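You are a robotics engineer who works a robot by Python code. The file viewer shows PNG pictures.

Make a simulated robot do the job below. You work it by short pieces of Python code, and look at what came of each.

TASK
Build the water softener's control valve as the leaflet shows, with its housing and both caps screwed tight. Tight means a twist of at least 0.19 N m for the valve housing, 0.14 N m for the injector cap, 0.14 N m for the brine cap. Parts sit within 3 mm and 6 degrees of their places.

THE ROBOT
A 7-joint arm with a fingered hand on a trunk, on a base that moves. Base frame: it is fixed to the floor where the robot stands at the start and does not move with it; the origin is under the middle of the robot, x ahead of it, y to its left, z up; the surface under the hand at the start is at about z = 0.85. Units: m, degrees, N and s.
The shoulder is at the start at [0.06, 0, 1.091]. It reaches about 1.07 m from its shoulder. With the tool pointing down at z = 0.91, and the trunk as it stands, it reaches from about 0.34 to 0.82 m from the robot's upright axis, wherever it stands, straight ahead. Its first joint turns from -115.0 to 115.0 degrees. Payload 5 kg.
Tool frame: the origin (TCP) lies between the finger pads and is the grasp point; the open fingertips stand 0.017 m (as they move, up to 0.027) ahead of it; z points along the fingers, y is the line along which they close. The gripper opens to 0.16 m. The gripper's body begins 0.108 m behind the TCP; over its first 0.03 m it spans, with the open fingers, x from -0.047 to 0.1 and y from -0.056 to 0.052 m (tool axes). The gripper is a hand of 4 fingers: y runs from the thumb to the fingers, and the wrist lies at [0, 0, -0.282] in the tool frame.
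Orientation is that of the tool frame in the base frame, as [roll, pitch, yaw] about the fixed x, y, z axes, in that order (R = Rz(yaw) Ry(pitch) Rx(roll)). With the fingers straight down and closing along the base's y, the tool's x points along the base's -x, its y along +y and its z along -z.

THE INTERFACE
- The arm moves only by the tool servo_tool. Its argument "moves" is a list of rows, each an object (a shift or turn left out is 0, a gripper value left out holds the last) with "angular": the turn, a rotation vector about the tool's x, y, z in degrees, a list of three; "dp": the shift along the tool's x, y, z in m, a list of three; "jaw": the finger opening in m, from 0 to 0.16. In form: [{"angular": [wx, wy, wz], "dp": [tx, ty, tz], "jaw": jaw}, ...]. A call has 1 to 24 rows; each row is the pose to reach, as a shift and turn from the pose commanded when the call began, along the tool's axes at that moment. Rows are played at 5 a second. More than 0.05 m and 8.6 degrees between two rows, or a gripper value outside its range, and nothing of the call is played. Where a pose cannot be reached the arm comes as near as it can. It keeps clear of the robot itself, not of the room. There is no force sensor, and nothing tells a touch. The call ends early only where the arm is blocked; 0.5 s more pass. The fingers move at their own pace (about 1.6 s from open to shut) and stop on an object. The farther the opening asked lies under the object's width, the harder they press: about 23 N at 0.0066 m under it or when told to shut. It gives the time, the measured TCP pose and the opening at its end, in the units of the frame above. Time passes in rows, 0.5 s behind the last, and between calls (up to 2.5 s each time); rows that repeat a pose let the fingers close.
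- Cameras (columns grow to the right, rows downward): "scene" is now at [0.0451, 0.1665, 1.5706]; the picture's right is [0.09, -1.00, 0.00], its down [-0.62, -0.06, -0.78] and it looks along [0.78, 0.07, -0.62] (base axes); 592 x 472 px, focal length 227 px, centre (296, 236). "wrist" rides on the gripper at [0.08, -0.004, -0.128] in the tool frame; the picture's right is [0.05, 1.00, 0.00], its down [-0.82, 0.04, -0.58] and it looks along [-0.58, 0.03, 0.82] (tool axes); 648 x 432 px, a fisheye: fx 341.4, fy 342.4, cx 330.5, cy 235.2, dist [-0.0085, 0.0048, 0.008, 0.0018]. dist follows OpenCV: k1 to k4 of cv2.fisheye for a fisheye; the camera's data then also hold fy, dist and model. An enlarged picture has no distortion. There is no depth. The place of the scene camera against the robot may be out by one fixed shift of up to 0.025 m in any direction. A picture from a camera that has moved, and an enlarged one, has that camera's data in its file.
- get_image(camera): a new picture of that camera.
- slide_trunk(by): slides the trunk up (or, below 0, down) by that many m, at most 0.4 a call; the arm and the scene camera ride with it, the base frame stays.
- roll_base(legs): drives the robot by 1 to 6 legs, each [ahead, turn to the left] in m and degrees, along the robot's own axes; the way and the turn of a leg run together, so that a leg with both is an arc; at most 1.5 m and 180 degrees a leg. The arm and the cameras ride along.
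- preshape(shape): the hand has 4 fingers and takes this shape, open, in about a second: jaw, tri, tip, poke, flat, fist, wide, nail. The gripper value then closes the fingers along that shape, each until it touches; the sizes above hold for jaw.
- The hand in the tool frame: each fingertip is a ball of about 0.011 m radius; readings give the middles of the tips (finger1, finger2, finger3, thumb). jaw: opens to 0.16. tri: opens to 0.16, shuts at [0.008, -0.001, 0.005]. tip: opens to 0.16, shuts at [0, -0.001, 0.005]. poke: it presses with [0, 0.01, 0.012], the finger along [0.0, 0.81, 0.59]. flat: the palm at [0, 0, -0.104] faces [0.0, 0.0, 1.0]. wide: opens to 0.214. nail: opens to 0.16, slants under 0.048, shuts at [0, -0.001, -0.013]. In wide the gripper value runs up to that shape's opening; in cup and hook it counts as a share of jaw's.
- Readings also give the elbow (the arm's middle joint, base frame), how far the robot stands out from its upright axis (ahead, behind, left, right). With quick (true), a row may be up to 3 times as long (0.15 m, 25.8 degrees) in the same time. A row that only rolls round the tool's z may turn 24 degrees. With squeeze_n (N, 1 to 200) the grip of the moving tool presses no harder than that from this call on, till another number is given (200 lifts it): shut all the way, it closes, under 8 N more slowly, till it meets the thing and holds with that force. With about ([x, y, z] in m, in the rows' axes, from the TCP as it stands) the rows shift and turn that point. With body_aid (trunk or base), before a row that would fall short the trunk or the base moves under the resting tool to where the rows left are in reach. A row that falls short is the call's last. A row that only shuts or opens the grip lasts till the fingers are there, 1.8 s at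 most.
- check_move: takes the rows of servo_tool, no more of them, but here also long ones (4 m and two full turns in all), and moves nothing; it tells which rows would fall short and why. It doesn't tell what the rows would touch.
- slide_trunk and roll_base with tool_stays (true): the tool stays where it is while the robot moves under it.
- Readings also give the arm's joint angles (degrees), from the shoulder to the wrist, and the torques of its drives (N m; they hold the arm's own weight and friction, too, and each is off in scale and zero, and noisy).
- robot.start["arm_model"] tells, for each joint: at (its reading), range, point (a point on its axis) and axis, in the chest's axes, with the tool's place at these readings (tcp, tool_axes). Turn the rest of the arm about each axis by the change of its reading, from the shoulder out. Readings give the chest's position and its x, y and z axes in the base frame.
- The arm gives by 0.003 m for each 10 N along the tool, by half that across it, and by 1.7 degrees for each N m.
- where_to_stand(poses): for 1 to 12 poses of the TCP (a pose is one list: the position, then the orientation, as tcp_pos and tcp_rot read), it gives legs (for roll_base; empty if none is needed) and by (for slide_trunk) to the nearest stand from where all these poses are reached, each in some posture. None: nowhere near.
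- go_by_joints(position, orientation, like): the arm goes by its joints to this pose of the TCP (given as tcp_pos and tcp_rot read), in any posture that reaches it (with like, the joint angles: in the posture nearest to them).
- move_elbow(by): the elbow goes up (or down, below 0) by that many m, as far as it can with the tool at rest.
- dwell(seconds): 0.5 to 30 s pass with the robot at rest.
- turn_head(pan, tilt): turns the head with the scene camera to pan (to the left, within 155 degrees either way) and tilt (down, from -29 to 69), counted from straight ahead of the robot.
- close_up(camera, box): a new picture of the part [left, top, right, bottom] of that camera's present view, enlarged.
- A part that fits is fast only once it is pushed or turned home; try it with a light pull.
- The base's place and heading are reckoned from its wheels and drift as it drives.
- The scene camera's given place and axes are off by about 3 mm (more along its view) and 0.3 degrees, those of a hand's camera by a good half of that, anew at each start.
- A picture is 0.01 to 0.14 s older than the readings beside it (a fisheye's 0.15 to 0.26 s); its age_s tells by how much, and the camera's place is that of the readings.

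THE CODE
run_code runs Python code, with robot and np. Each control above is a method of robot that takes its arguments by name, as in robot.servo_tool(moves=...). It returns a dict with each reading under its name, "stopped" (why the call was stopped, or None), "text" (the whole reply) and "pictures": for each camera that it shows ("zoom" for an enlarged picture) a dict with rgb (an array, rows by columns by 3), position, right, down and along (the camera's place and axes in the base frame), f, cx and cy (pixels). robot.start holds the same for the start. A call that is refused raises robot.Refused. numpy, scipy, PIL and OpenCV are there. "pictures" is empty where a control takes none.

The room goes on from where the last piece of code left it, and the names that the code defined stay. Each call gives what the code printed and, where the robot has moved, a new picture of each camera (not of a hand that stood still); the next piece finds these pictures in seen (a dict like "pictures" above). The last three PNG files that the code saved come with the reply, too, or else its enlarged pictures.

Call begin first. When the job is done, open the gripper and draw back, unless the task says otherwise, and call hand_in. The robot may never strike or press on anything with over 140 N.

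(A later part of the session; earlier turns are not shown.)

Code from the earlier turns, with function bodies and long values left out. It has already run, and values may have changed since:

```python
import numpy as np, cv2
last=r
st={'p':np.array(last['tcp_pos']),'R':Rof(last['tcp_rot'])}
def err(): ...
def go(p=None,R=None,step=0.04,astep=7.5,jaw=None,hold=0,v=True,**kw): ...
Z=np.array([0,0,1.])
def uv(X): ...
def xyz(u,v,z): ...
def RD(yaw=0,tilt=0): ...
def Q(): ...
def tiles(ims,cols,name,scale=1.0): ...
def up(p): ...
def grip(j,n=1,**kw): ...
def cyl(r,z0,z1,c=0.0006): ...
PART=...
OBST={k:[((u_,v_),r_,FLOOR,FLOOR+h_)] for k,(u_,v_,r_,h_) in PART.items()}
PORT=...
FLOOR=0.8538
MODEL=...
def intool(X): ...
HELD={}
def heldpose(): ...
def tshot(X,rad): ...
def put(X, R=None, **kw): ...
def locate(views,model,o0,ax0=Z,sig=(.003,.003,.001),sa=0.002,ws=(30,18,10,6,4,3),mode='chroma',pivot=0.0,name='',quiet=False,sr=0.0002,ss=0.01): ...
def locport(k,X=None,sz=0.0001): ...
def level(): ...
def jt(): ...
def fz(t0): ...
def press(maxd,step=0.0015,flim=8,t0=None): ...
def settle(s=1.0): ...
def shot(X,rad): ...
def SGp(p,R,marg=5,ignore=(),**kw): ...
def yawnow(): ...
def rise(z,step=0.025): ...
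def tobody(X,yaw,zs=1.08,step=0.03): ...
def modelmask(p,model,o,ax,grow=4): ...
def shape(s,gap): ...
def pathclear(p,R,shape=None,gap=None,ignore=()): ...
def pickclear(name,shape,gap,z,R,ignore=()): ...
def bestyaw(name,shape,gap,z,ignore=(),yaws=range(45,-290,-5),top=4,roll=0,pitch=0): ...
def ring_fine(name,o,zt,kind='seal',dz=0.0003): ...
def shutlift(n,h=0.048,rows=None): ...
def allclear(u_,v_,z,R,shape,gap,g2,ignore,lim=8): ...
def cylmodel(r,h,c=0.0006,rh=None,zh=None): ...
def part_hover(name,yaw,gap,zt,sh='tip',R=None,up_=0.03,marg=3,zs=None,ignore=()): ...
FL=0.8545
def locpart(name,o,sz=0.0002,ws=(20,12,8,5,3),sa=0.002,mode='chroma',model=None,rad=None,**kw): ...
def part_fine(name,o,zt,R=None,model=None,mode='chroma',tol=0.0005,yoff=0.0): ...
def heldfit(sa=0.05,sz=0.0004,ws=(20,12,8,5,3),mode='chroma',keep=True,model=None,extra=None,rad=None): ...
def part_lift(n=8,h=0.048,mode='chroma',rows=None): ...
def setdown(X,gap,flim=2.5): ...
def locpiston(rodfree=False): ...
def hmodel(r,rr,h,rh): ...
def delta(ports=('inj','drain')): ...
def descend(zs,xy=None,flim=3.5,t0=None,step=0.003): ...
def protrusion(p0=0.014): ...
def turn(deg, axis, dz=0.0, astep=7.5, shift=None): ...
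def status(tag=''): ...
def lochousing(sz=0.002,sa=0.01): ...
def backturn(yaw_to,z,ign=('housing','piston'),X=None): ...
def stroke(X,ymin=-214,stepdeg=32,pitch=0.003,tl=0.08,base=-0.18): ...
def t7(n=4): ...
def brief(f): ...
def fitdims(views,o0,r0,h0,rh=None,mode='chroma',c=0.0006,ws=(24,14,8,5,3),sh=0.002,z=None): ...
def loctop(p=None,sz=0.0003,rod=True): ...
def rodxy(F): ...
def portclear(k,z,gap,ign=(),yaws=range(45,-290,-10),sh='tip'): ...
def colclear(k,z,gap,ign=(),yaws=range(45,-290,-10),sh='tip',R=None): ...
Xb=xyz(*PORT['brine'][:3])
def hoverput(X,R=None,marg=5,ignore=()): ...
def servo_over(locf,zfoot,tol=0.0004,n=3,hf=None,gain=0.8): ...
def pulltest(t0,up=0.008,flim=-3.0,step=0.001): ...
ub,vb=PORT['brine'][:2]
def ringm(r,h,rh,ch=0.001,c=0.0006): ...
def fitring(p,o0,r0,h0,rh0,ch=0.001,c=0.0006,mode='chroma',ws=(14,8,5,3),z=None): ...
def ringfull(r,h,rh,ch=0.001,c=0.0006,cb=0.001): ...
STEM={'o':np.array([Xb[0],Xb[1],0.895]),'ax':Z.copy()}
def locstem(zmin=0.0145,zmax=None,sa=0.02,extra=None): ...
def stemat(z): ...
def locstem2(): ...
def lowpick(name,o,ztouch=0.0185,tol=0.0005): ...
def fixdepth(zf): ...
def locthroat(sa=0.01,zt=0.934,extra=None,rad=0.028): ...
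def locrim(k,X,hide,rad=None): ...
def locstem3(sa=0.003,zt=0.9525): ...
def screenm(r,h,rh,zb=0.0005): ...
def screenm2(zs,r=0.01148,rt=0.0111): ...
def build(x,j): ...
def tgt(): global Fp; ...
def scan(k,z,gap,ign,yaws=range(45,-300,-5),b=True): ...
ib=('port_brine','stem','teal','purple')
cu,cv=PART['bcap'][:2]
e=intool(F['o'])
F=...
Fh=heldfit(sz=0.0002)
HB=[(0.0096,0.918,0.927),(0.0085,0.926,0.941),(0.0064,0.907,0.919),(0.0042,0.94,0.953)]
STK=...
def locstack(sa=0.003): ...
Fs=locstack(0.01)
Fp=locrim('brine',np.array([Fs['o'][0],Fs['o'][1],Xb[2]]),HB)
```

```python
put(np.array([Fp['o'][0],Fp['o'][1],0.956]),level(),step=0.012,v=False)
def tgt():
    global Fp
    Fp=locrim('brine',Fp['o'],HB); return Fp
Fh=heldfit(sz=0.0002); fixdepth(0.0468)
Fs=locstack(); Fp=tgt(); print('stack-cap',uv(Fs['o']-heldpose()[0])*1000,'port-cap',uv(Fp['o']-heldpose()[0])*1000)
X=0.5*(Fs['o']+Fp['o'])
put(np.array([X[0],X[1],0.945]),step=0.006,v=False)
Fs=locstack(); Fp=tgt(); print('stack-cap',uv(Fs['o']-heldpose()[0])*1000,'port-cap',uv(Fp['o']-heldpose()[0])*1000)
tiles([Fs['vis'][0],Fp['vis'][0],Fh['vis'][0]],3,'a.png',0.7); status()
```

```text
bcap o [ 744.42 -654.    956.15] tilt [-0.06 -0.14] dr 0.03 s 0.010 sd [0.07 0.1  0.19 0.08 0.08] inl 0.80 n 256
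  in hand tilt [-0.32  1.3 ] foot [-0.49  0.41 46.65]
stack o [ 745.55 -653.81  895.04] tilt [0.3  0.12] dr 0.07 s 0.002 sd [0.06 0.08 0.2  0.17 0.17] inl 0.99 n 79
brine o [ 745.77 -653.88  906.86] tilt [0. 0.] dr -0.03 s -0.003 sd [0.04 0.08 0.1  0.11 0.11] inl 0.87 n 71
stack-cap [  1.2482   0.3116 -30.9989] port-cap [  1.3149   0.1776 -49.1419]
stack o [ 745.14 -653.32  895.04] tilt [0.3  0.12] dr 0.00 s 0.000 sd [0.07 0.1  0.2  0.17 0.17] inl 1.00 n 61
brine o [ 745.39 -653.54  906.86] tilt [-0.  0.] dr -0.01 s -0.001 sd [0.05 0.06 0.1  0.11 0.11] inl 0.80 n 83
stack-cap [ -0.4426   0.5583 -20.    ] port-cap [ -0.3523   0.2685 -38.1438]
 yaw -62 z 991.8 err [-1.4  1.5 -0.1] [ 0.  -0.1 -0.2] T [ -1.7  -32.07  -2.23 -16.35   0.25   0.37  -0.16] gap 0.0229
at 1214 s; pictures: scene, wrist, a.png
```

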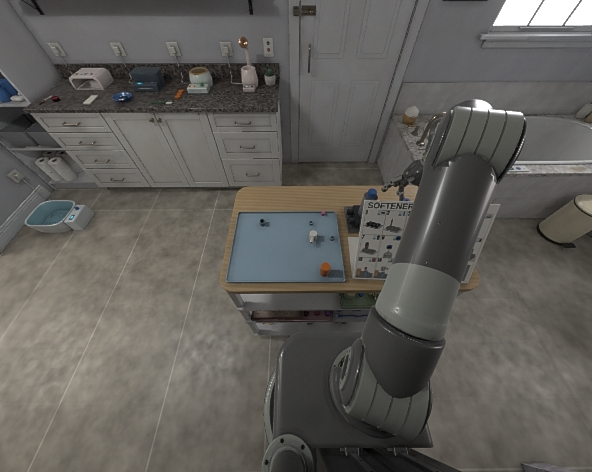

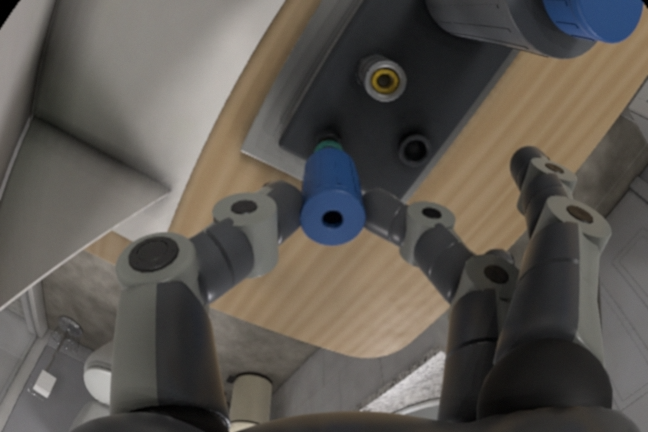

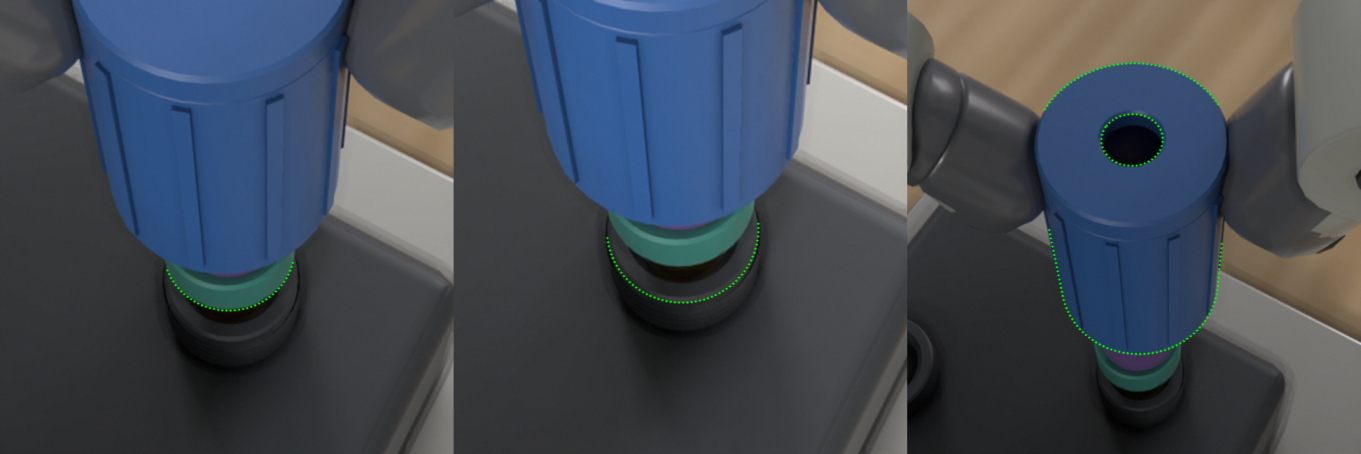

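```python
Fd=locport('drain'); BD=Fp['o']-Fd['o']; print(uv(BD)*1000, (np.array(PORT['brine'][:2])-np.array(PORT['drain'][:2]))*1000)
def tgtb():
    global Fd
    Fd=locport('drain',Fd['o']); F=dict(Fd); F['o']=Fd['o']+BD; return F
go(st['p']+0.6*np.r_[(Fp['o']-heldpose()[0])[:2],0],v=False)
settle(); t0=jt()
d=press(0.015,step=0.003,flim=2.5,t0=t0)
Fx=servo_over(tgtb,None,tol=0.0005,gain=0.7,n=2)
if fz(t0)<2.5: d=press(0.018,step=0.003,flim=2.5,t0=t0)
Fh=heldfit(sz=0.0002); fixdepth(0.0468)
Fx=servo_over(tgtb,None,tol=0.0005,gain=0.7,n=2)
print(heldpose()[0]); tiles([Fx['vis'][0],Fh['vis'][0]],2,'a.png',0.8); status()
```

```text
drain o [ 799.88 -624.75  902.68] tilt [-0.    0.02] dr 0.06 s 0.004 sd [0.05 0.02 0.1  0.11 0.11] inl 0.73 n 332
[-54.4947 -28.7943   4.1763] [-54.4438 -28.8808]
down 3.0  zerr -0.4  F 0.5 gap 0.0229
down 6.0  zerr -1.7  F -0.4 gap 0.0229
down 9.0  zerr -1.3  F 0.4 gap 0.0229
down 12.0  zerr -2.0  F 0.4 gap 0.0229
down 15.0  zerr -1.0  F 0.7 gap 0.0229
drain o [ 799.75 -625.46  902.68] tilt [ 0. -0.] dr 0.10 s 0.003 sd [0.05 0.02 0.1  0.1  0.1 ] inl 0.79 n 346
  e [-0.28 -0.6 ]
drain o [ 799.58 -624.85  902.68] tilt [-0.    0.01] dr 0.09 s 0.005 sd [0.05 0.02 0.1  0.11 0.1 ] inl 0.77 n 349
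  e [-0.25  0.43]
down 3.0  zerr -1.2  F -0.3 gap 0.0229
down 6.0  zerr -1.9  F 0.0 gap 0.0229
down 9.0  zerr -1.6  F 0.4 gap 0.0229
down 12.0  zerr -0.8  F -0.3 gap 0.0229
down 15.0  zerr -0.7  F 0.4 gap 0.0229
down 18.0  zerr -0.3  F 0.5 gap 0.0229
bcap o [ 745.24 -653.79  912.18] tilt [-0.01 -0.4 ] dr 0.04 s 0.011 sd [0.07 0.1  0.19 0.07 0.09] inl 0.88 n 257
  in hand tilt [-0.58  1.22] foot [-0.27  0.47 46.62]
drain o [ 800.21 -625.15  902.68] tilt [-0.01  0.01] dr 0.09 s 0.006 sd [0.06 0.02 0.1  0.1  0.1 ] inl 0.75 n 366
  e [ 0.43 -0.08]
[ 0.9877 -0.0857  0.912 ]
 yaw -62 z 958.8 err [-1.9  2.2 -0.3] [ 0.  -0.1 -0.2] T [ -1.7  -32.31  -1.95 -15.89   0.21   0.38  -0.17] gap 0.0229
at 1225 s; pictures: scene, wrist, a.png
```

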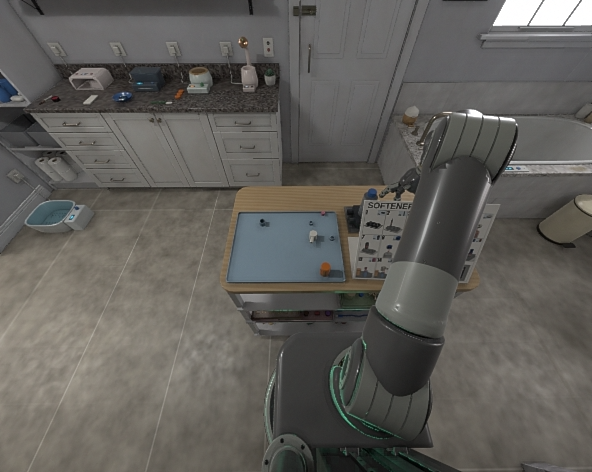

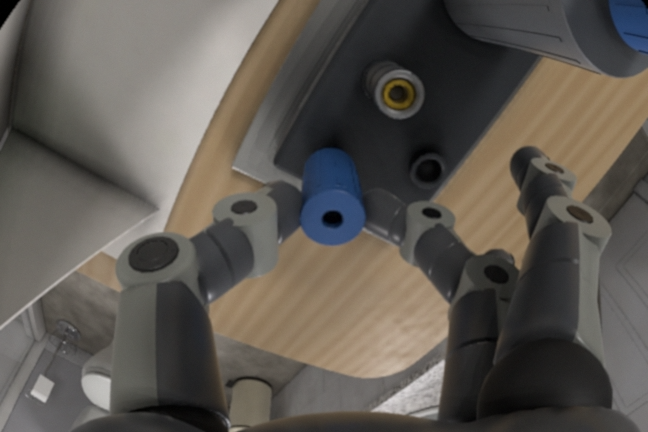

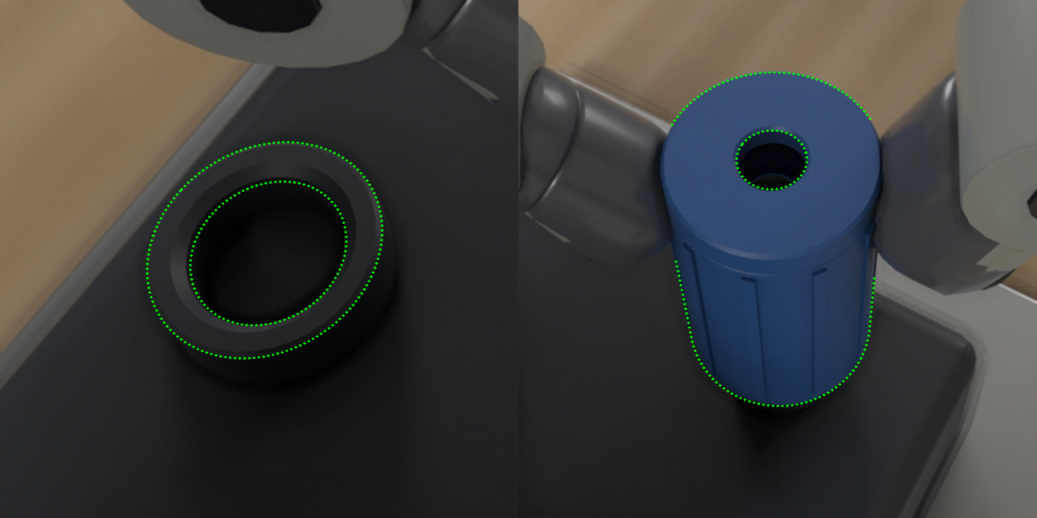

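```python
settle(); t0=jt()
d=press(0.015,step=0.0015,flim=3.0,t0=t0)
print(heldpose()[0]); status()
Fh=heldfit(sz=0.001,keep=False); tiles(Fh['vis'],1,'a.png')
```

```text
down 1.5  zerr 0.0  F -0.1 gap 0.0229
down 3.0  zerr -0.8  F 0.1 gap 0.0229
down 4.5  zerr -0.2  F 0.4 gap 0.0229
down 6.0  zerr -0.6  F 0.6 gap 0.0229
down 7.5  zerr -0.9  F 0.5 gap 0.0229
down 9.0  zerr -2.0  F 0.1 gap 0.0228
down 10.5  zerr -0.7  F 0.4 gap 0.0228
down 12.0  zerr -0.6  F 4.5 gap 0.0229
[ 0.9877 -0.0857  0.9   ]
 yaw -62 z 946.8 err [-0.3  2.7 -0.6] [-0.  -0.2 -0.2] T [ -1.32 -29.52  -1.88 -13.95   0.17   0.27  -0.18] gap 0.0229
bcap o [ 744.78 -653.29  901.56] tilt [ 0.15 -0.43] dr 0.08 s 0.005 sd [0.16 0.24 0.45 0.08 0.11] inl 0.87 n 258
  in hand tilt [-0.68  1.35] foot [ 0.38  0.33 45.23]
at 1230 s; pictures: scene, wrist, a.png
```

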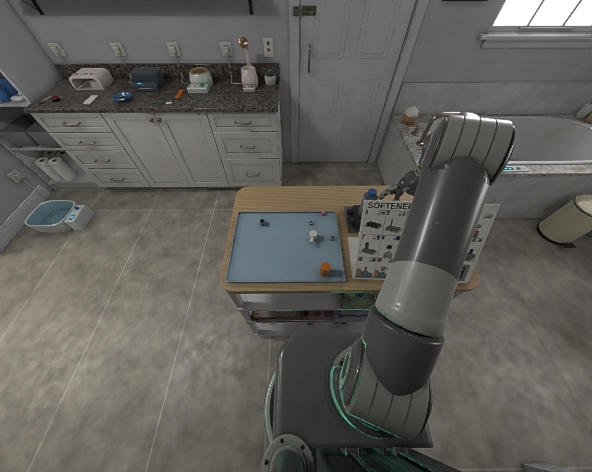

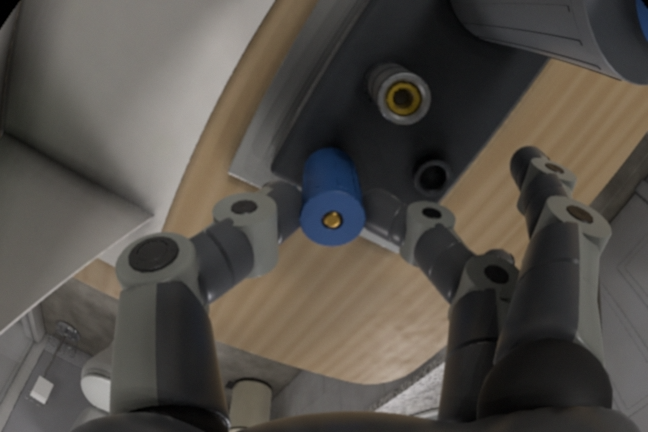

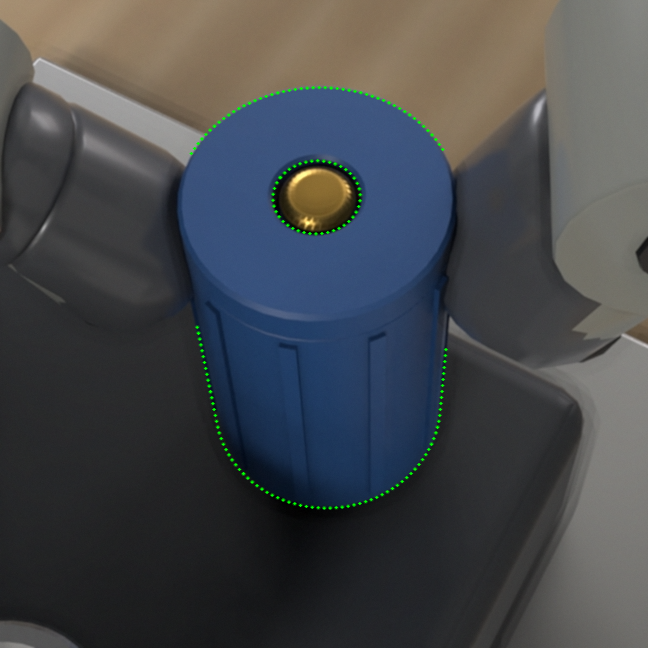

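```python
AXB=np.array([heldpose()[0][0],heldpose()[0][1],0.0])
AXB[:2]=0.5*(AXB[:2]+(Fd['o']+BD)[:2])
S=scan('brine',0.943,0.023,ib,yaws=range(-60,-295,-15)); print(S)
go(st['p']+0.0004*Z,v=False); print(fz(t0))
for i in range(3):
    turn(29,AXB,dz=0.0002); settle(); status()
    if jt()[6]>-0.05: break
```

```text
{-60: (27.4, 'screen', 'f2'), -75: (30.0, 'body', 'th'), -90: (30.1, 'body', 'th'), -105: (30.0, 'body', 'th'), -120: (26.5, 'screen', 'th'), -135: (18.8, 'screen', 'th'), -150: (11.4, 'screen', 'th'), -165: (5.7, 'screen', 'th'), -180: (3.8, 'screen', 'th'), -195: (5.9, 'screen', 'th'), -210: (11.6, 'screen', 'th'), -225: (19.1, 'screen', 'th'), -240: (26.7, 'screen', 'th'), -255: (30.0, 'body', 'th'), -270: (30.0, 'body', 'th'), -285: (30.0, 'body', 'th')}
3.911480257606285
 yaw -91 z 947.0 err [-1.   1.  -0.2] [-0.1 -0.3 -0.1] T [ -2.6  -30.16  -3.05 -13.58   0.3    0.43  -0.15] gap 0.0232
 yaw -120 z 946.8 err [-0.9  0.3 -0.1] [ 0.  -0.1 -0.3] T [ -4.63 -30.12  -2.23 -14.06   0.82   0.56  -0.13] gap 0.0232
 yaw -149 z 946.6 err [-1.5  0.3 -0.1] [-0.2  0.1 -0.3] T [ -3.85 -30.09  -4.39 -13.54   0.62   0.68  -0.15] gap 0.0232
at 1236 s; pictures: scene, wrist
```

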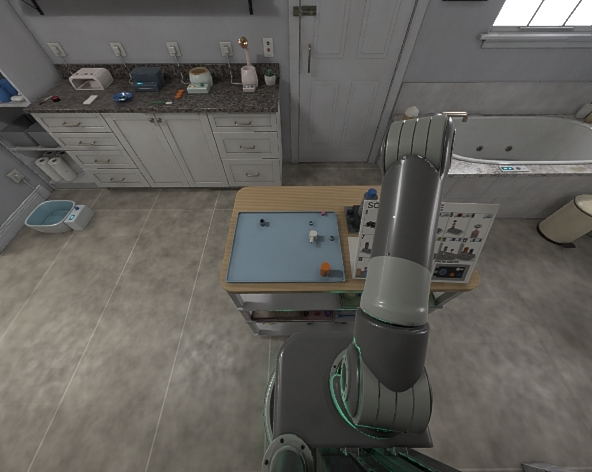

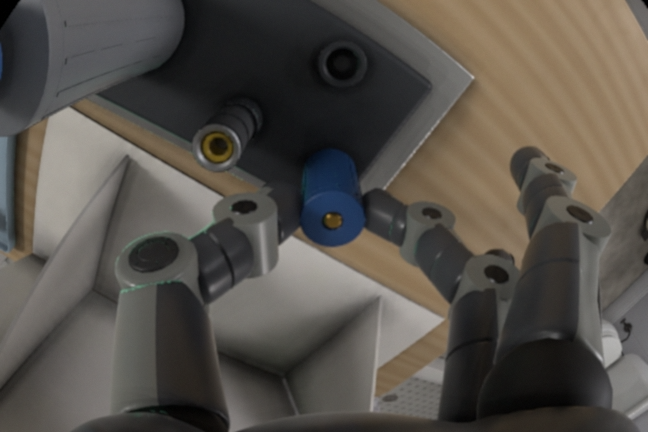

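```python
def pull2(up=0.005,flim=-4.0):
    settle(); t1=jt(); z0=st['p'][2]; xy=st['p'][:2].copy(); fs=[]
    for k in range(1,int(up*1000)+1):
        go(np.array([xy[0],xy[1],z0+0.001*k]),v=False); f=fz(t1); fs.append((round(f,1),round(err()[0][2]*1000,1)))
        if f<flim: break
    go(np.array([xy[0],xy[1],z0]),step=0.002,v=False); print('pull',fs,'back %.1f'%fz(t1))
    return fs
fs=pull2(0.005,-6.5)
```

```text
pull [(-2.5, np.float64(-0.9)), (-4.0, np.float64(-1.7)), (-5.5, np.float64(-2.3)), (-7.2, np.float64(-3.1))] back -1.5
at 1238 s; pictures: scene, wrist
```

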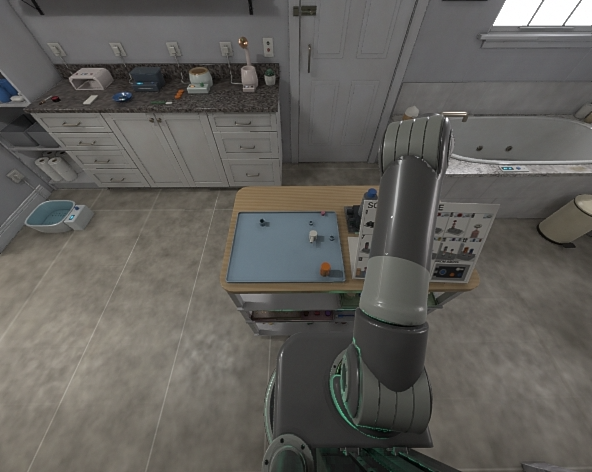

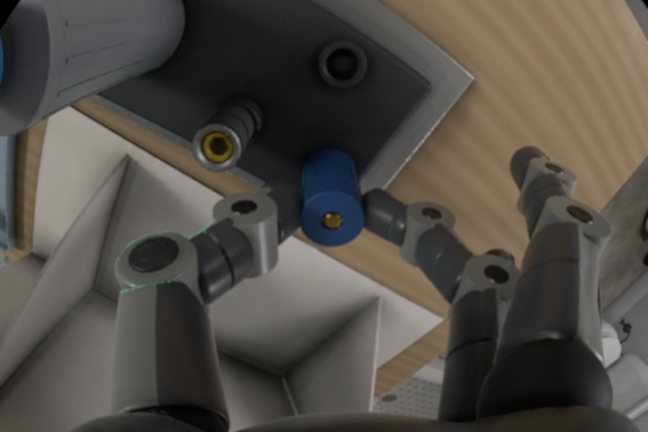

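```python
CAP={'name':'bcap','o':np.array([AXB[0],AXB[1],0.9005]),'h':0.0495,'zt':0.047,'gap':0.038,'y0':-52,'y1':-148,'ign':ib,'pitch':0.003,'total':87.0}
def loccap(sz=0.0006):
    o=CAP['o']; nm=CAP['name']
    p=shot(o+CAP['h']*0.55*Z,0.038)
    if nm=='bcap':
        p['mask']=p['mask']|modelmask(p,[('sil',cyl(0.0052,0.0485,0.06))],o,Z,8)
    F=locate(p,[MODEL[nm][0]],o,sig=(0.002,0.002,sz),sa=0.003,pivot=CAP['h']*0.85,name=nm,ws=(20,12,8,5,3),sr=0.0001,ss=0.002,quiet=True)
    return F
def regrip(n=16):
    HELD.clear()
    grip(CAP['gap'],2)
    o=CAP['o']
    SGp(np.array([o[0],o[1],o[2]+CAP['zt']]),RD(CAP['y0']),marg=4,ignore=CAP['ign'],v=False)
    F=loccap(); top=F['o']+CAP['h']*0.85*F['ax']; e=intool(top)
    print('cap',np.round(uv(F['o'])*1000,1),'tilt',np.round(np.degrees(F['x'][3:5]),1),'inl %.2f'%F['inl'],'off',np.round(e[:2]*1000,1))
    if F['inl']>0.6 and np.linalg.norm(e[:2])<0.004:
        if np.linalg.norm(e[:2])>0.0007:
            go(st['p']+0.8*np.r_[(top-st['p'])[:2],0],v=False)
    else: raise RuntimeError('cap fit')
    grip(0.0,2,squeeze_n=n)
    return F
def capstroke(stepdeg=24,tl=-0.07):
    X=np.array([st['p'][0],st['p'][1],0.0])
    while True:
        y=yawnow()
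        if y-CAP['y1']<4: return 'end'
        d=min(stepdeg,y-CAP['y1']); dz=CAP['pitch']*d/360
        turn(d,X,dz=dz); settle(0.5); status()
        CAP['total']+=d; CAP['o'][2]-=dz
        if jt()[6]>tl: return 'torque'
for i in range(2):
    F=regrip(); r_=capstroke(); print(r_,CAP['total'],CAP['o'][2])
    if r_!='end': break
tiles(F['vis'],1,'a.png')
```

```text
cap [ 745.  -653.7  902.1] tilt [ 0.2 -0.3] inl 0.78 off [ 0.2 -0.3]
 yaw -76 z 947.3 err [-0.9  2.2 -0.7] [-0.1 -0.  -0. ] T [ -4.44 -34.28  -0.82 -16.36   0.79   0.76  -0.2 ] gap 0.024
 yaw -100 z 947.1 err [-1.1  2.1 -0.7] [-0.2  0.2 -0.2] T [ -4.87 -34.63  -2.05 -17.1    0.9    0.46  -0.14] gap 0.0241
 yaw -124 z 946.9 err [-0.9  1.9 -0.3] [-0.2  0.1 -0.2] T [ -4.65 -34.5   -3.44 -17.47   0.99   0.32  -0.17] gap 0.0241
 yaw -148 z 946.7 err [-1.2  1.9 -0.3] [-0.1 -0.1 -0.1] T [ -3.52 -33.92  -5.71 -16.89   0.69   0.18  -0.21] gap 0.0241
end 182.9999999999999 0.8997
cap [ 745.1 -654.7  901.1] tilt [ 0.  -0.1] inl 0.76 off [-0.4 -0.9]
 yaw -76 z 946.5 err [-1.9  2.2 -0.8] [-0.2  0.1 -0.1] T [ -3.84 -32.98  -0.99 -15.48   0.69   0.73  -0.2 ] gap 0.0231
 yaw -100 z 946.3 err [-2.1  2.3 -0.8] [0.  0.2 0. ] T [ -4.   -32.9   -2.7  -16.5    0.8    0.1   -0.17] gap 0.023
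 yaw -124 z 946.1 err [-0.7  1.5  0.6] [-0.1  0.2 -0.2] T [ -3.28 -33.41  -4.48 -17.08   0.72  -0.21  -0.15] gap 0.023
 yaw -148 z 945.9 err [-0.8  1.8  0.6] [ 0.2  0.1 -0.3] T [ -2.95 -32.34  -5.52 -16.6    0.65  -0.14  -0.19] gap 0.023
end 278.9999999999998 0.8989000000000001
at 1267 s; pictures: scene, wrist, a.png
```

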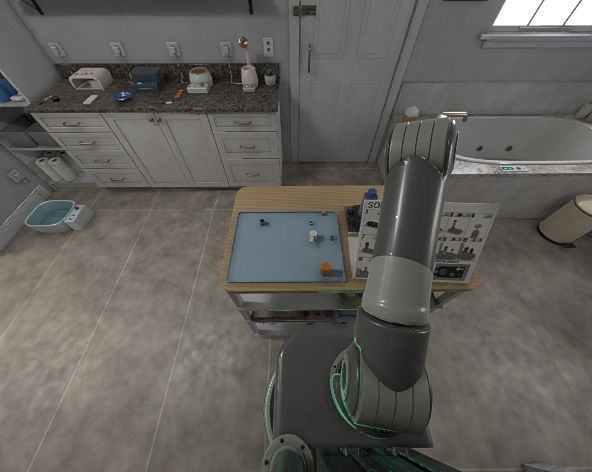

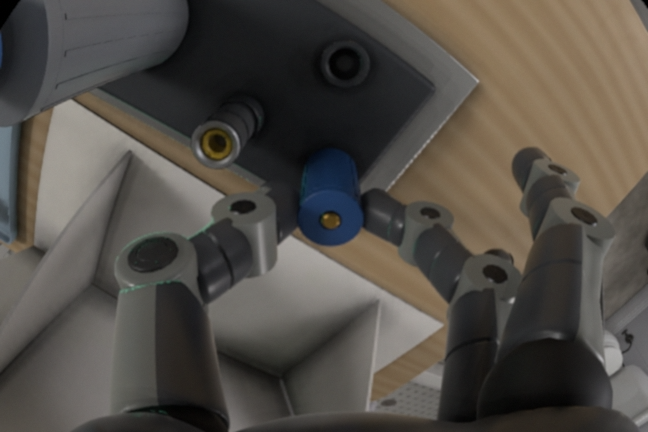

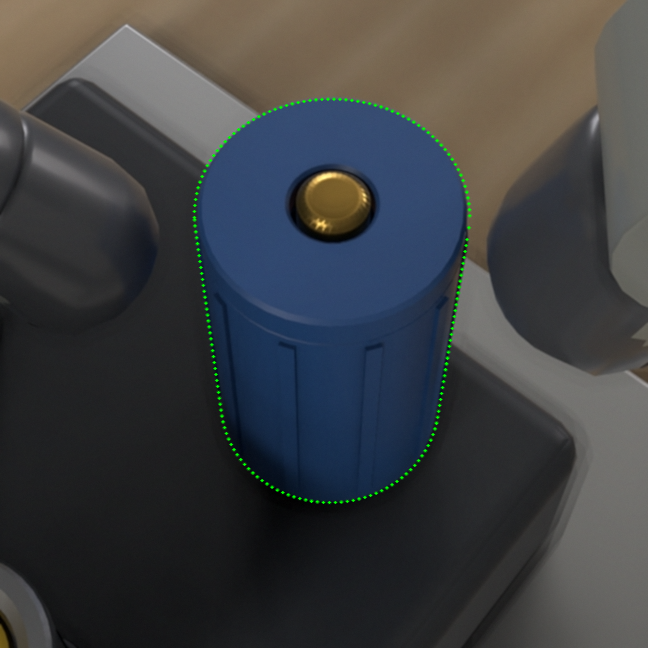

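```python
for i in range(4):
    F=regrip(); r_=capstroke(); print(r_,CAP['total'],CAP['o'][2])
    if r_!='end': break
tiles(F['vis'],1,'a.png')
```

```text
cap [ 745.4 -654.   901.1] tilt [ 0.3 -0.3] inl 0.75 off [-0.3 -0. ]
 yaw -76 z 945.7 err [-1.3  1.5 -2.2] [ 0.1 -0.1  0.1] T [ -4.05 -34.28  -1.25 -16.26   0.73   0.81  -0.2 ] gap 0.0249
 yaw -100 z 945.5 err [-1.1  1.7 -1.7] [0.1 0.  0. ] T [ -3.14 -34.65  -2.99 -16.29   0.49   0.48  -0.25] gap 0.0251
 yaw -124 z 945.3 err [-1.6  1.8 -1.5] [-0.1 -0.  -0.4] T [ -4.1  -34.58  -3.36 -16.49   0.78   0.78  -0.16] gap 0.0251
 yaw -148 z 945.1 err [-1.7  1.8 -1.5] [-0.3  0.   0. ] T [ -4.77 -34.71  -4.53 -16.95   0.93   0.41  -0.14] gap 0.025
end 374.99999999999966 0.8981000000000002
cap [ 745.4 -653.9  900.2] tilt [ 0.3 -0.2] inl 0.81 off [-0.2 -0. ]
 yaw -76 z 944.9 err [-1.5  1.4 -1.7] [ 0.1 -0.2  0.2] T [ -3.84 -33.99  -1.1  -16.44   0.55   0.86  -0.26] gap 0.025
 yaw -100 z 944.7 err [-2.8  1.4 -1.5] [ 0.1 -0.2 -0.1] T [ -4.11 -33.87  -2.37 -16.4    0.84   0.82  -0.21] gap 0.025
 yaw -124 z 944.5 err [-3.1  1.3 -1.4] [ 0.1 -0.1 -0.1] T [ -5.04 -34.63  -2.85 -17.19   1.02   0.55  -0.19] gap 0.025
 yaw -148 z 944.3 err [-0.9  1.6 -0.3] [-0.2  0.1 -0. ] T [ -4.8  -34.15  -4.37 -16.76   0.97   0.6   -0.2 ] gap 0.025
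end 470.99999999999955 0.8973000000000003
cap [ 745.6 -653.9  899.7] tilt [ 0.2 -0.2] inl 0.79 off [-0.3  0.1]
 yaw -76 z 944.1 err [ 0.2  0.4 -0.7] [ 0.1 -0.2 -0.1] T [ -0.94 -33.75  -3.75 -15.22  -0.02   0.75  -0.21] gap 0.0248
 yaw -100 z 943.9 err [-1.4  1.6 -2.6] [ 0.2  0.1 -0.2] T [ -4.14 -33.4   -2.46 -15.2    0.6    0.9   -0.16] gap 0.0244
 yaw -124 z 943.7 err [-1.9  1.4 -2.4] [ 0.  -0.1 -0.2] T [ -4.29 -34.03  -3.89 -16.17   0.71   0.86  -0.17] gap 0.0244
 yaw -148 z 943.5 err [-2.1  1.5 -2.6] [ 0.1 -0.1 -0.5] T [ -4.5  -32.82  -4.22 -16.15   0.92   0.56  -0.15] gap 0.0244
end 566.9999999999993 0.8965000000000004
cap [ 745.7 -654.1  898.9] tilt [ 0.4 -0.3] inl 0.72 off [-0.6  0.1]
 yaw -76 z 943.3 err [-1.3  1.8 -1.5] [ 0.2 -0.2  0.1] T [ -2.25 -32.74  -2.5  -15.55   0.25   0.23  -0.2 ] gap 0.0242
 yaw -100 z 943.1 err [-1.5  1.5 -1.5] [-0.1  0.2  0. ] T [ -1.82 -32.52  -4.03 -15.04   0.09   0.22  -0.26] gap 0.0241
 yaw -124 z 942.9 err [-1.6  2.  -0.8] [ 0.1 -0.1 -0.2] T [ -3.7  -32.17  -3.56 -14.68   0.61   0.76  -0.15] gap 0.024
 yaw -148 z 942.7 err [-1.8  1.8 -0.7] [ 0.1 -0.1  0.1] T [ -2.39 -32.5   -5.92 -14.66   0.28   0.33  -0.29] gap 0.024
end 662.9999999999991 0.8957000000000005
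at 1323 s; pictures: scene, wrist, a.png
```

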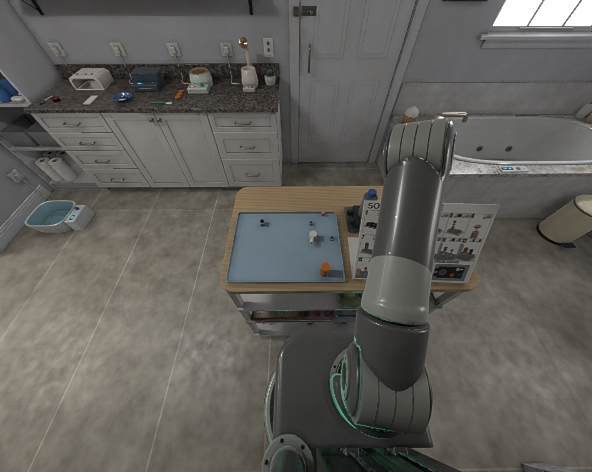

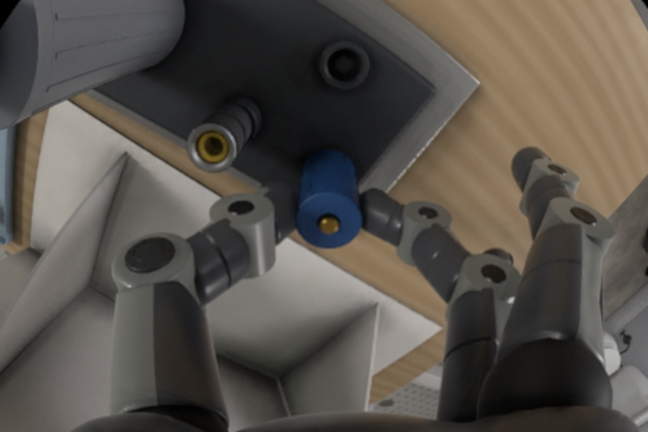

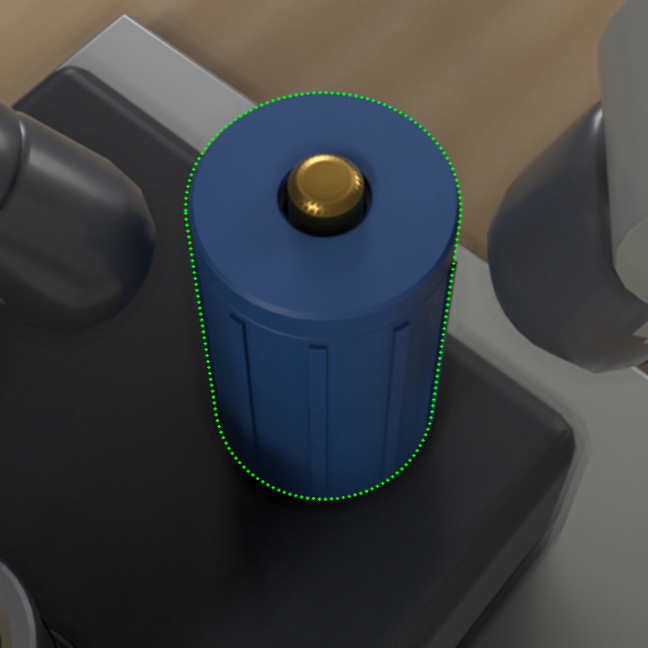

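```python
CAP['o'][2]=0.897
for i in range(3):
    F=regrip(); r_=capstroke(stepdeg=16); print(r_,CAP['total'],CAP['o'][2])
    if r_!='end': break
tiles(F['vis'],1,'a.png')
```

```text
cap [ 745.2 -654.   898.6] tilt [ 0.3 -0.1] inl 0.90 off [-0.1 -0.2]
 yaw -68 z 943.9 err [-1.6  1.9 -0.1] [ 0.1  0.1 -0.2] T [ -1.21 -32.03  -2.49 -13.82  -0.03   0.84  -0.23] gap 0.0241
 yaw -84 z 943.7 err [-1.6  1.8 -0. ] [ 0.3  0.1 -0.1] T [ -2.2  -32.36  -2.89 -14.92   0.26   0.35  -0.15] gap 0.0241
 yaw -100 z 943.6 err [-1.8  1.7  0.1] [ 0.3 -0.1 -0.1] T [ -1.86 -32.53  -3.98 -15.23   0.2    0.29  -0.27] gap 0.0238
 yaw -116 z 943.5 err [-1.9  1.7  0.1] [-0.1 -0.1  0. ] T [ -2.12 -32.46  -5.01 -15.37   0.14   0.27  -0.2 ] gap 0.0237
 yaw -132 z 943.3 err [-2.   1.9  0.2] [-0.1  0.   0. ] T [ -3.46 -32.48  -4.39 -14.18   0.51   0.73  -0.2 ] gap 0.0237
 yaw -148 z 943.2 err [-2.1  1.8  0.2] [-0.1  0.   0. ] T [ -3.06 -32.85  -5.41 -15.68   0.53   0.04  -0.22] gap 0.0237
end 758.9999999999989 0.8962000000000001
cap [ 745.5 -653.4  898.3] tilt [ 0.4 -0.2] inl 0.77 off [0.1 0.5]
 yaw -68 z 943.1 err [-0.9  1.2 -0.7] [-0.1 -0.2  0.2] T [ -3.76 -34.27  -1.2  -16.33   0.58   0.73  -0.19] gap 0.0251
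 yaw -84 z 942.9 err [-1.2  1.2 -0.6] [-0.1  0.  -0.3] T [ -4.05 -34.36  -1.57 -16.44   0.7    0.76  -0.14] gap 0.0251
 yaw -100 z 942.8 err [-2.5  1.8 -0.7] [-0.1 -0.  -0.4] T [ -4.27 -34.08  -2.65 -16.39   0.72   0.69  -0.21] gap 0.0251
 yaw -116 z 942.7 err [-2.5  1.7 -0.7] [ 0.  -0.1 -0.2] T [ -3.63 -35.04  -3.97 -17.88   0.65   0.05  -0.17] gap 0.025
 yaw -132 z 942.5 err [-2.7  1.9 -0.6] [-0.1  0.  -0.2] T [ -4.66 -34.15  -4.12 -17.3    0.84   0.25  -0.14] gap 0.025
 yaw -148 z 942.4 err [-2.9  2.1 -0.5] [-0.1  0.2 -0.1] T [ -3.48 -34.57  -5.68 -17.51   0.72  -0.04  -0.17] gap 0.025
end 854.9999999999986 0.8954000000000002
cap [ 745.4 -653.3  897.1] tilt [ 0.1 -0.2] inl 0.79 off [0.3 0.3]
 yaw -68 z 942.3 err [-1.5  1.1 -1.5] [-0.3  0.1 -0.1] T [ -4.2  -32.28  -0.82 -14.26   0.65   0.97  -0.18] gap 0.0253
 yaw -84 z 942.1 err [-1.7  1.1 -1.4] [-0.1  0.   0.1] T [ -4.38 -32.05  -0.77 -14.41   0.8    0.94  -0.16] gap 0.0253
 yaw -100 z 942.0 err [-0.5  1.6  0.2] [-0.2  0.1 -0.1] T [ -4.76 -31.63  -1.34 -14.28   0.81   0.99  -0.2 ] gap 0.0254
 yaw -116 z 941.9 err [-0.7  1.7  0.2] [-0.3  0.2 -0.2] T [ -4.53 -32.82  -2.05 -16.08   0.9    0.54  -0.15] gap 0.0254
 yaw -132 z 941.7 err [-2.8  2.7 -0.8] [-0.1  0.  -0.2] T [ -4.73 -32.15  -3.19 -15.93   0.81   0.37  -0.23] gap 0.0254
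 yaw -148 z 941.6 err [-2.9  2.8 -0.8] [-0.2  0.3 -0.4] T [ -3.83 -32.57  -4.79 -15.71   0.64   0.2   -0.19] gap 0.0254
end 950.9999999999984 0.8946000000000003
at 1370 s; pictures: scene, wrist, a.png
```

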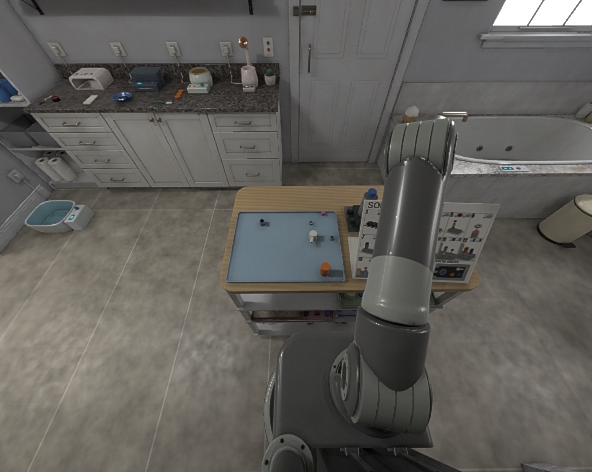

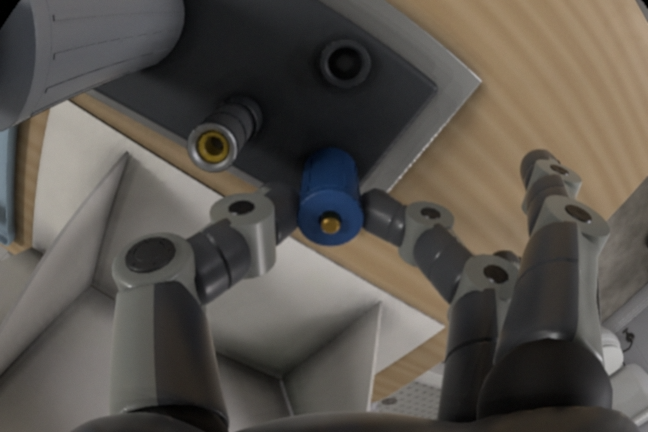

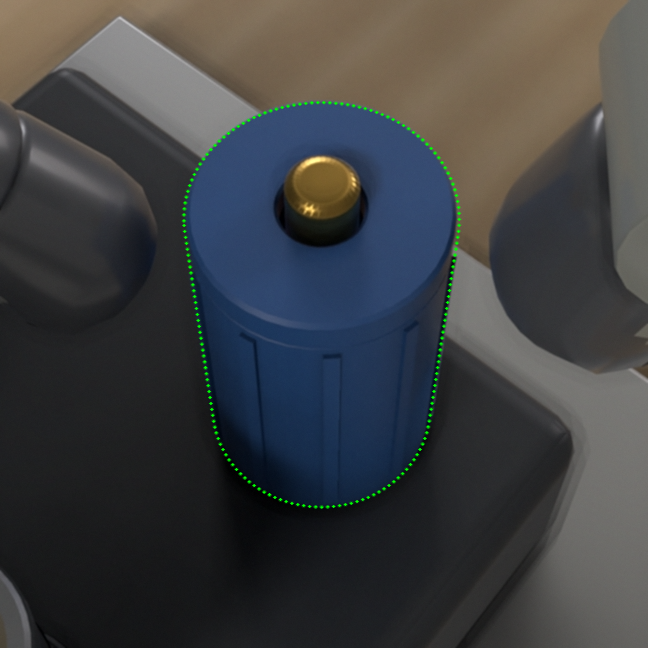

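```python
CAP['o'][2]=0.8958; CAP['pitch']=0.002
for i in range(3):
    F=regrip(); r_=capstroke(stepdeg=12); print(r_,CAP['total'],CAP['o'][2])
    if r_!='end': break
tiles(F['vis'],1,'a.png')
```

```text
cap [ 745.1 -654.   896.9] tilt [0.1 0. ] inl 0.85 off [ 0.2 -0.3]
 yaw -64 z 942.7 err [-0.7  1.   0.1] [ 0.   0.1 -0.2] T [ -2.38 -34.02  -1.67 -16.45   0.36   0.43  -0.19] gap 0.0249
 yaw -76 z 942.7 err [-0.8  0.9 -0.1] [ 0.1 -0.1 -0.1] T [ -2.49 -32.66  -1.87 -15.68   0.36   0.36  -0.18] gap 0.0249
 yaw -88 z 942.6 err [-1.   1.1 -0.1] [ 0.1 -0.  -0. ] T [ -3.63 -32.5   -1.83 -15.19   0.57   0.82  -0.24] gap 0.0249
 yaw -100 z 942.5 err [-1.5  2.2 -0.2] [ 0.2 -0.1 -0.1] T [ -2.5  -32.63  -3.15 -15.06   0.41   0.51  -0.16] gap 0.0249
 yaw -112 z 942.5 err [-1.6  2.1 -0.2] [ 0.2  0.  -0.2] T [ -3.39 -33.52  -3.68 -16.8    0.54   0.03  -0.14] gap 0.0249
 yaw -124 z 942.4 err [-1.8  2.2 -0.2] [ 0.1  0.  -0.2] T [ -3.38 -33.34  -4.28 -16.56   0.62  -0.06  -0.22] gap 0.0247
 yaw -136 z 942.3 err [-1.9  2.3 -0.2] [ 0.2 -0.  -0.3] T [ -3.29 -32.49  -4.79 -16.41   0.66   0.04  -0.14] gap 0.0247
 yaw -148 z 942.3 err [-1.9  2.5 -0.2] [-0.1  0.  -0.3] T [ -3.69 -32.78  -5.39 -16.51   0.68   0.1   -0.16] gap 0.0247
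end 1046.9999999999982 0.8952666666666668
cap [ 745.2 -653.8  896.7] tilt [0.2 0. ] inl 0.73 off [ 0.2 -0. ]
 yaw -64 z 942.2 err [-0.7  1.2 -1.4] [ 0.1 -0.2  0. ] T [ -3.49 -34.07  -0.6  -17.18   0.62   0.66  -0.23] gap 0.0244
 yaw -76 z 942.1 err [-0.8  1.2 -1.4] [0.1 0.2 0. ] T [ -3.97 -34.45  -0.69 -16.36   0.64   0.83  -0.1 ] gap 0.0245
 yaw -88 z 942.1 err [-1.   1.1 -1.5] [-0.  -0.1 -0.1] T [ -4.17 -34.52  -1.35 -16.45   0.83   0.82  -0.03] gap 0.0245
torque 1082.9999999999982 0.8950666666666668
at 1399 s; pictures: scene, wrist, a.png
```

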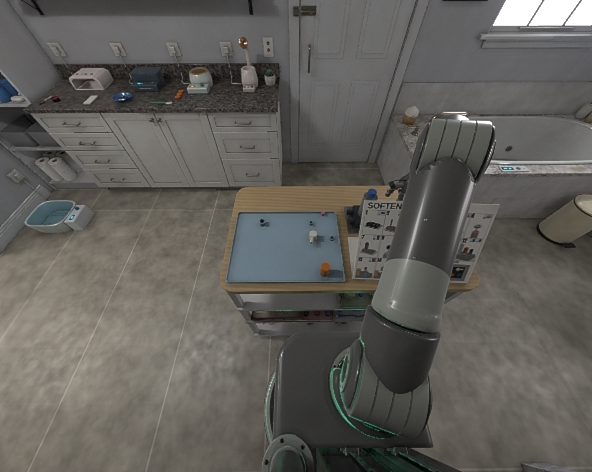

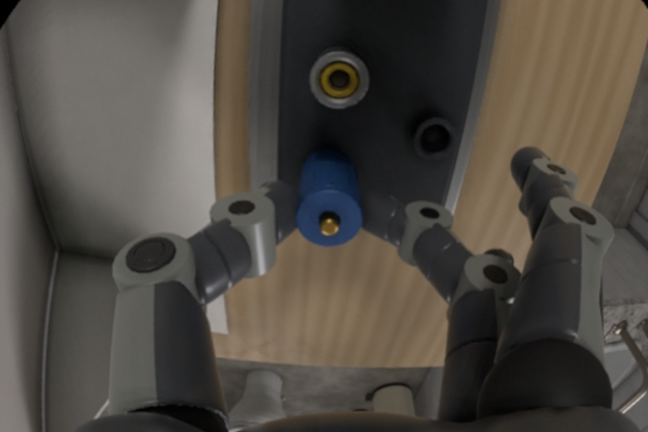

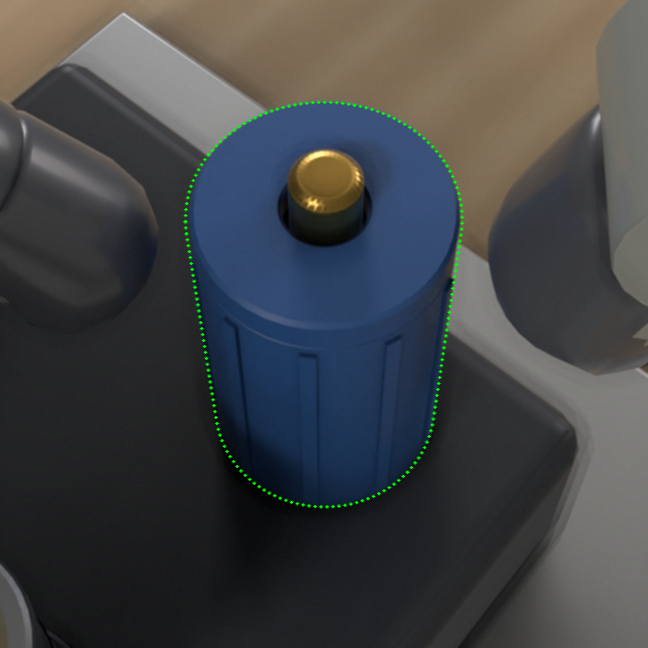

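```python
X=np.array([st['p'][0],st['p'][1],0.0])
print(t7(4))
ims=[up(shot(CAP['o']+0.03*Z,0.03))]
for i in range(5):
    turn(3,X); v,m=t7(4); print(round(yawnow()),v,m,last['finger_gap']); CAP['total']+=3
    if m>0.07: break
ims.append(up(shot(CAP['o']+0.03*Z,0.03)))
tiles(ims,2,'a.png'); status()
```

```text
(array([-0.04, -0.09, -0.06, -0.05]), -0.06)
-91 [ 0.04  0.06 -0.03  0.01] 0.02 0.0245
-94 [ 0.04 -0.03  0.02  0.03] 0.015 0.0245
-97 [0.01 0.07 0.05 0.02] 0.037 0.0246
-100 [0.04 0.08 0.04 0.09] 0.062 0.0246
-103 [0.11 0.08 0.11 0.08] 0.095 0.0246
 yaw -103 z 942.1 err [-2.3  0.3 -1. ] [ 0.3 -0.1  0.4] T [ -4.01 -34.23  -2.61 -16.35   0.85   0.91   0.13] gap 0.0246
at 1416 s; pictures: scene, wrist, a.png
```

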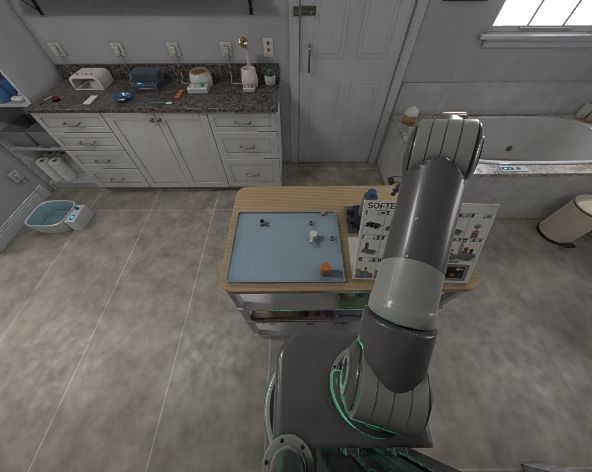

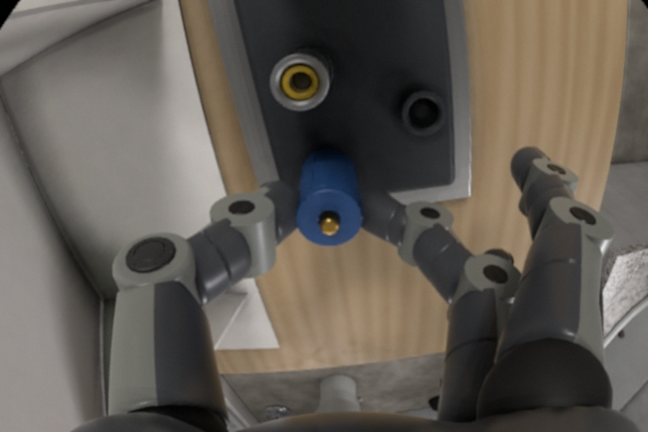

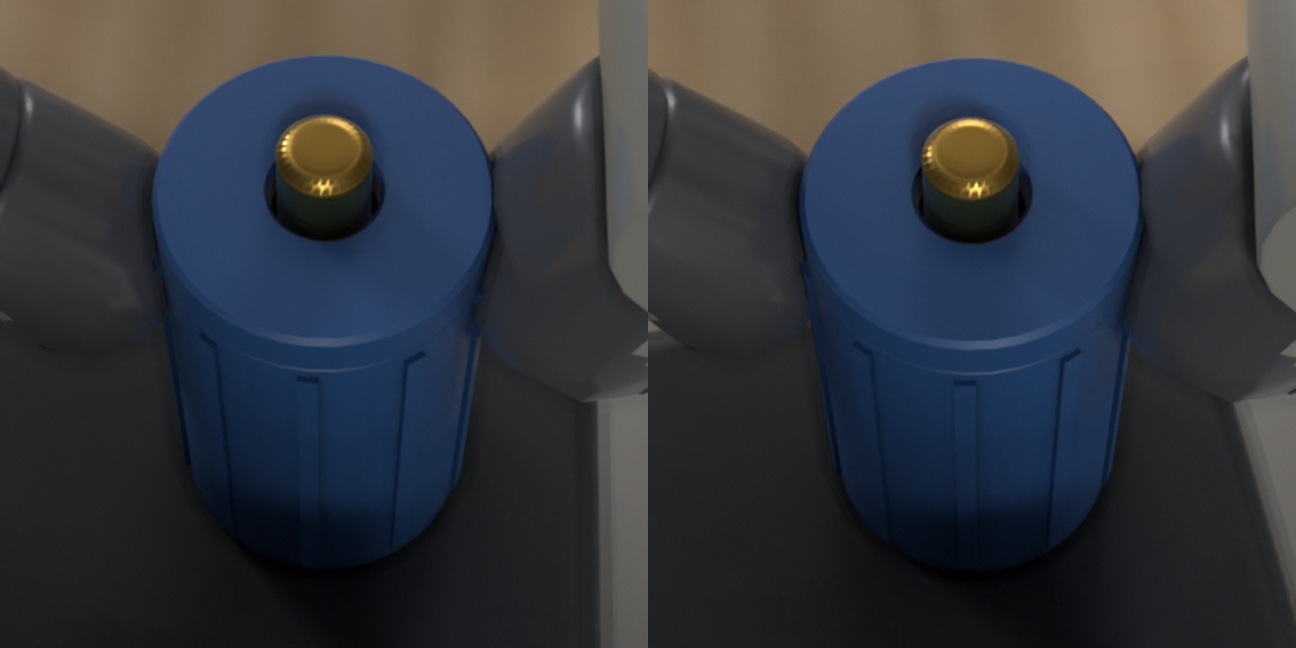

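```python
grip(CAP['gap'],2); print(t7(3))
F=loccap(sz=0.002); print(uv(F['o'])*1000,np.degrees(F['x'][3:5]))
for k in ('teal','purple'): OBST.pop(k,None)
OBST['bcap']=[((ub,vb),0.0152,0.895,0.9455)]
go(st['p']+0.03*Z,step=0.01,v=False)
pa=shot(CAP['o']+0.025*Z,0.04)
rise(1.10)
tiles([up(pa)],1,'a.png')
print(bestyaw('orange','tip',0.048,FLOOR+0.050,top=8))
print(bestyaw('orange','tip',0.042,FLOOR+0.050,top=8))
```

```text
(array([-0.17, -0.16, -0.23]), -0.187)
[ 745.3922 -654.1795  897.0859] [ 0.2579 -0.0779]
[(35.0, -10, 'rimN', 'th'), (28.5, 35, 'rimN', 'f2'), (27.5, -220, 'rimN', 'f2'), (27.3, -35, 'rimN', 'th'), (24.9, -245, 'rimN', 'f2'), (24.6, -285, 'rimN', 'f2'), (23.9, -70, 'rimN', 'th'), (23.9, -105, 'rimN', 'th')]
[(35.3, -10, 'rimN', 'th'), (30.1, 30, 'leaf', 'th'), (28.3, -220, 'rimN', 'f2'), (28.0, -35, 'rimN', 'th'), (25.4, -245, 'rimN', 'f2'), (25.0, -285, 'rimN', 'f2'), (24.3, -70, 'rimN', 'th'), (24.3, -110, 'rimN', 'th')]
at 1423 s; pictures: scene, wrist, a.png
```

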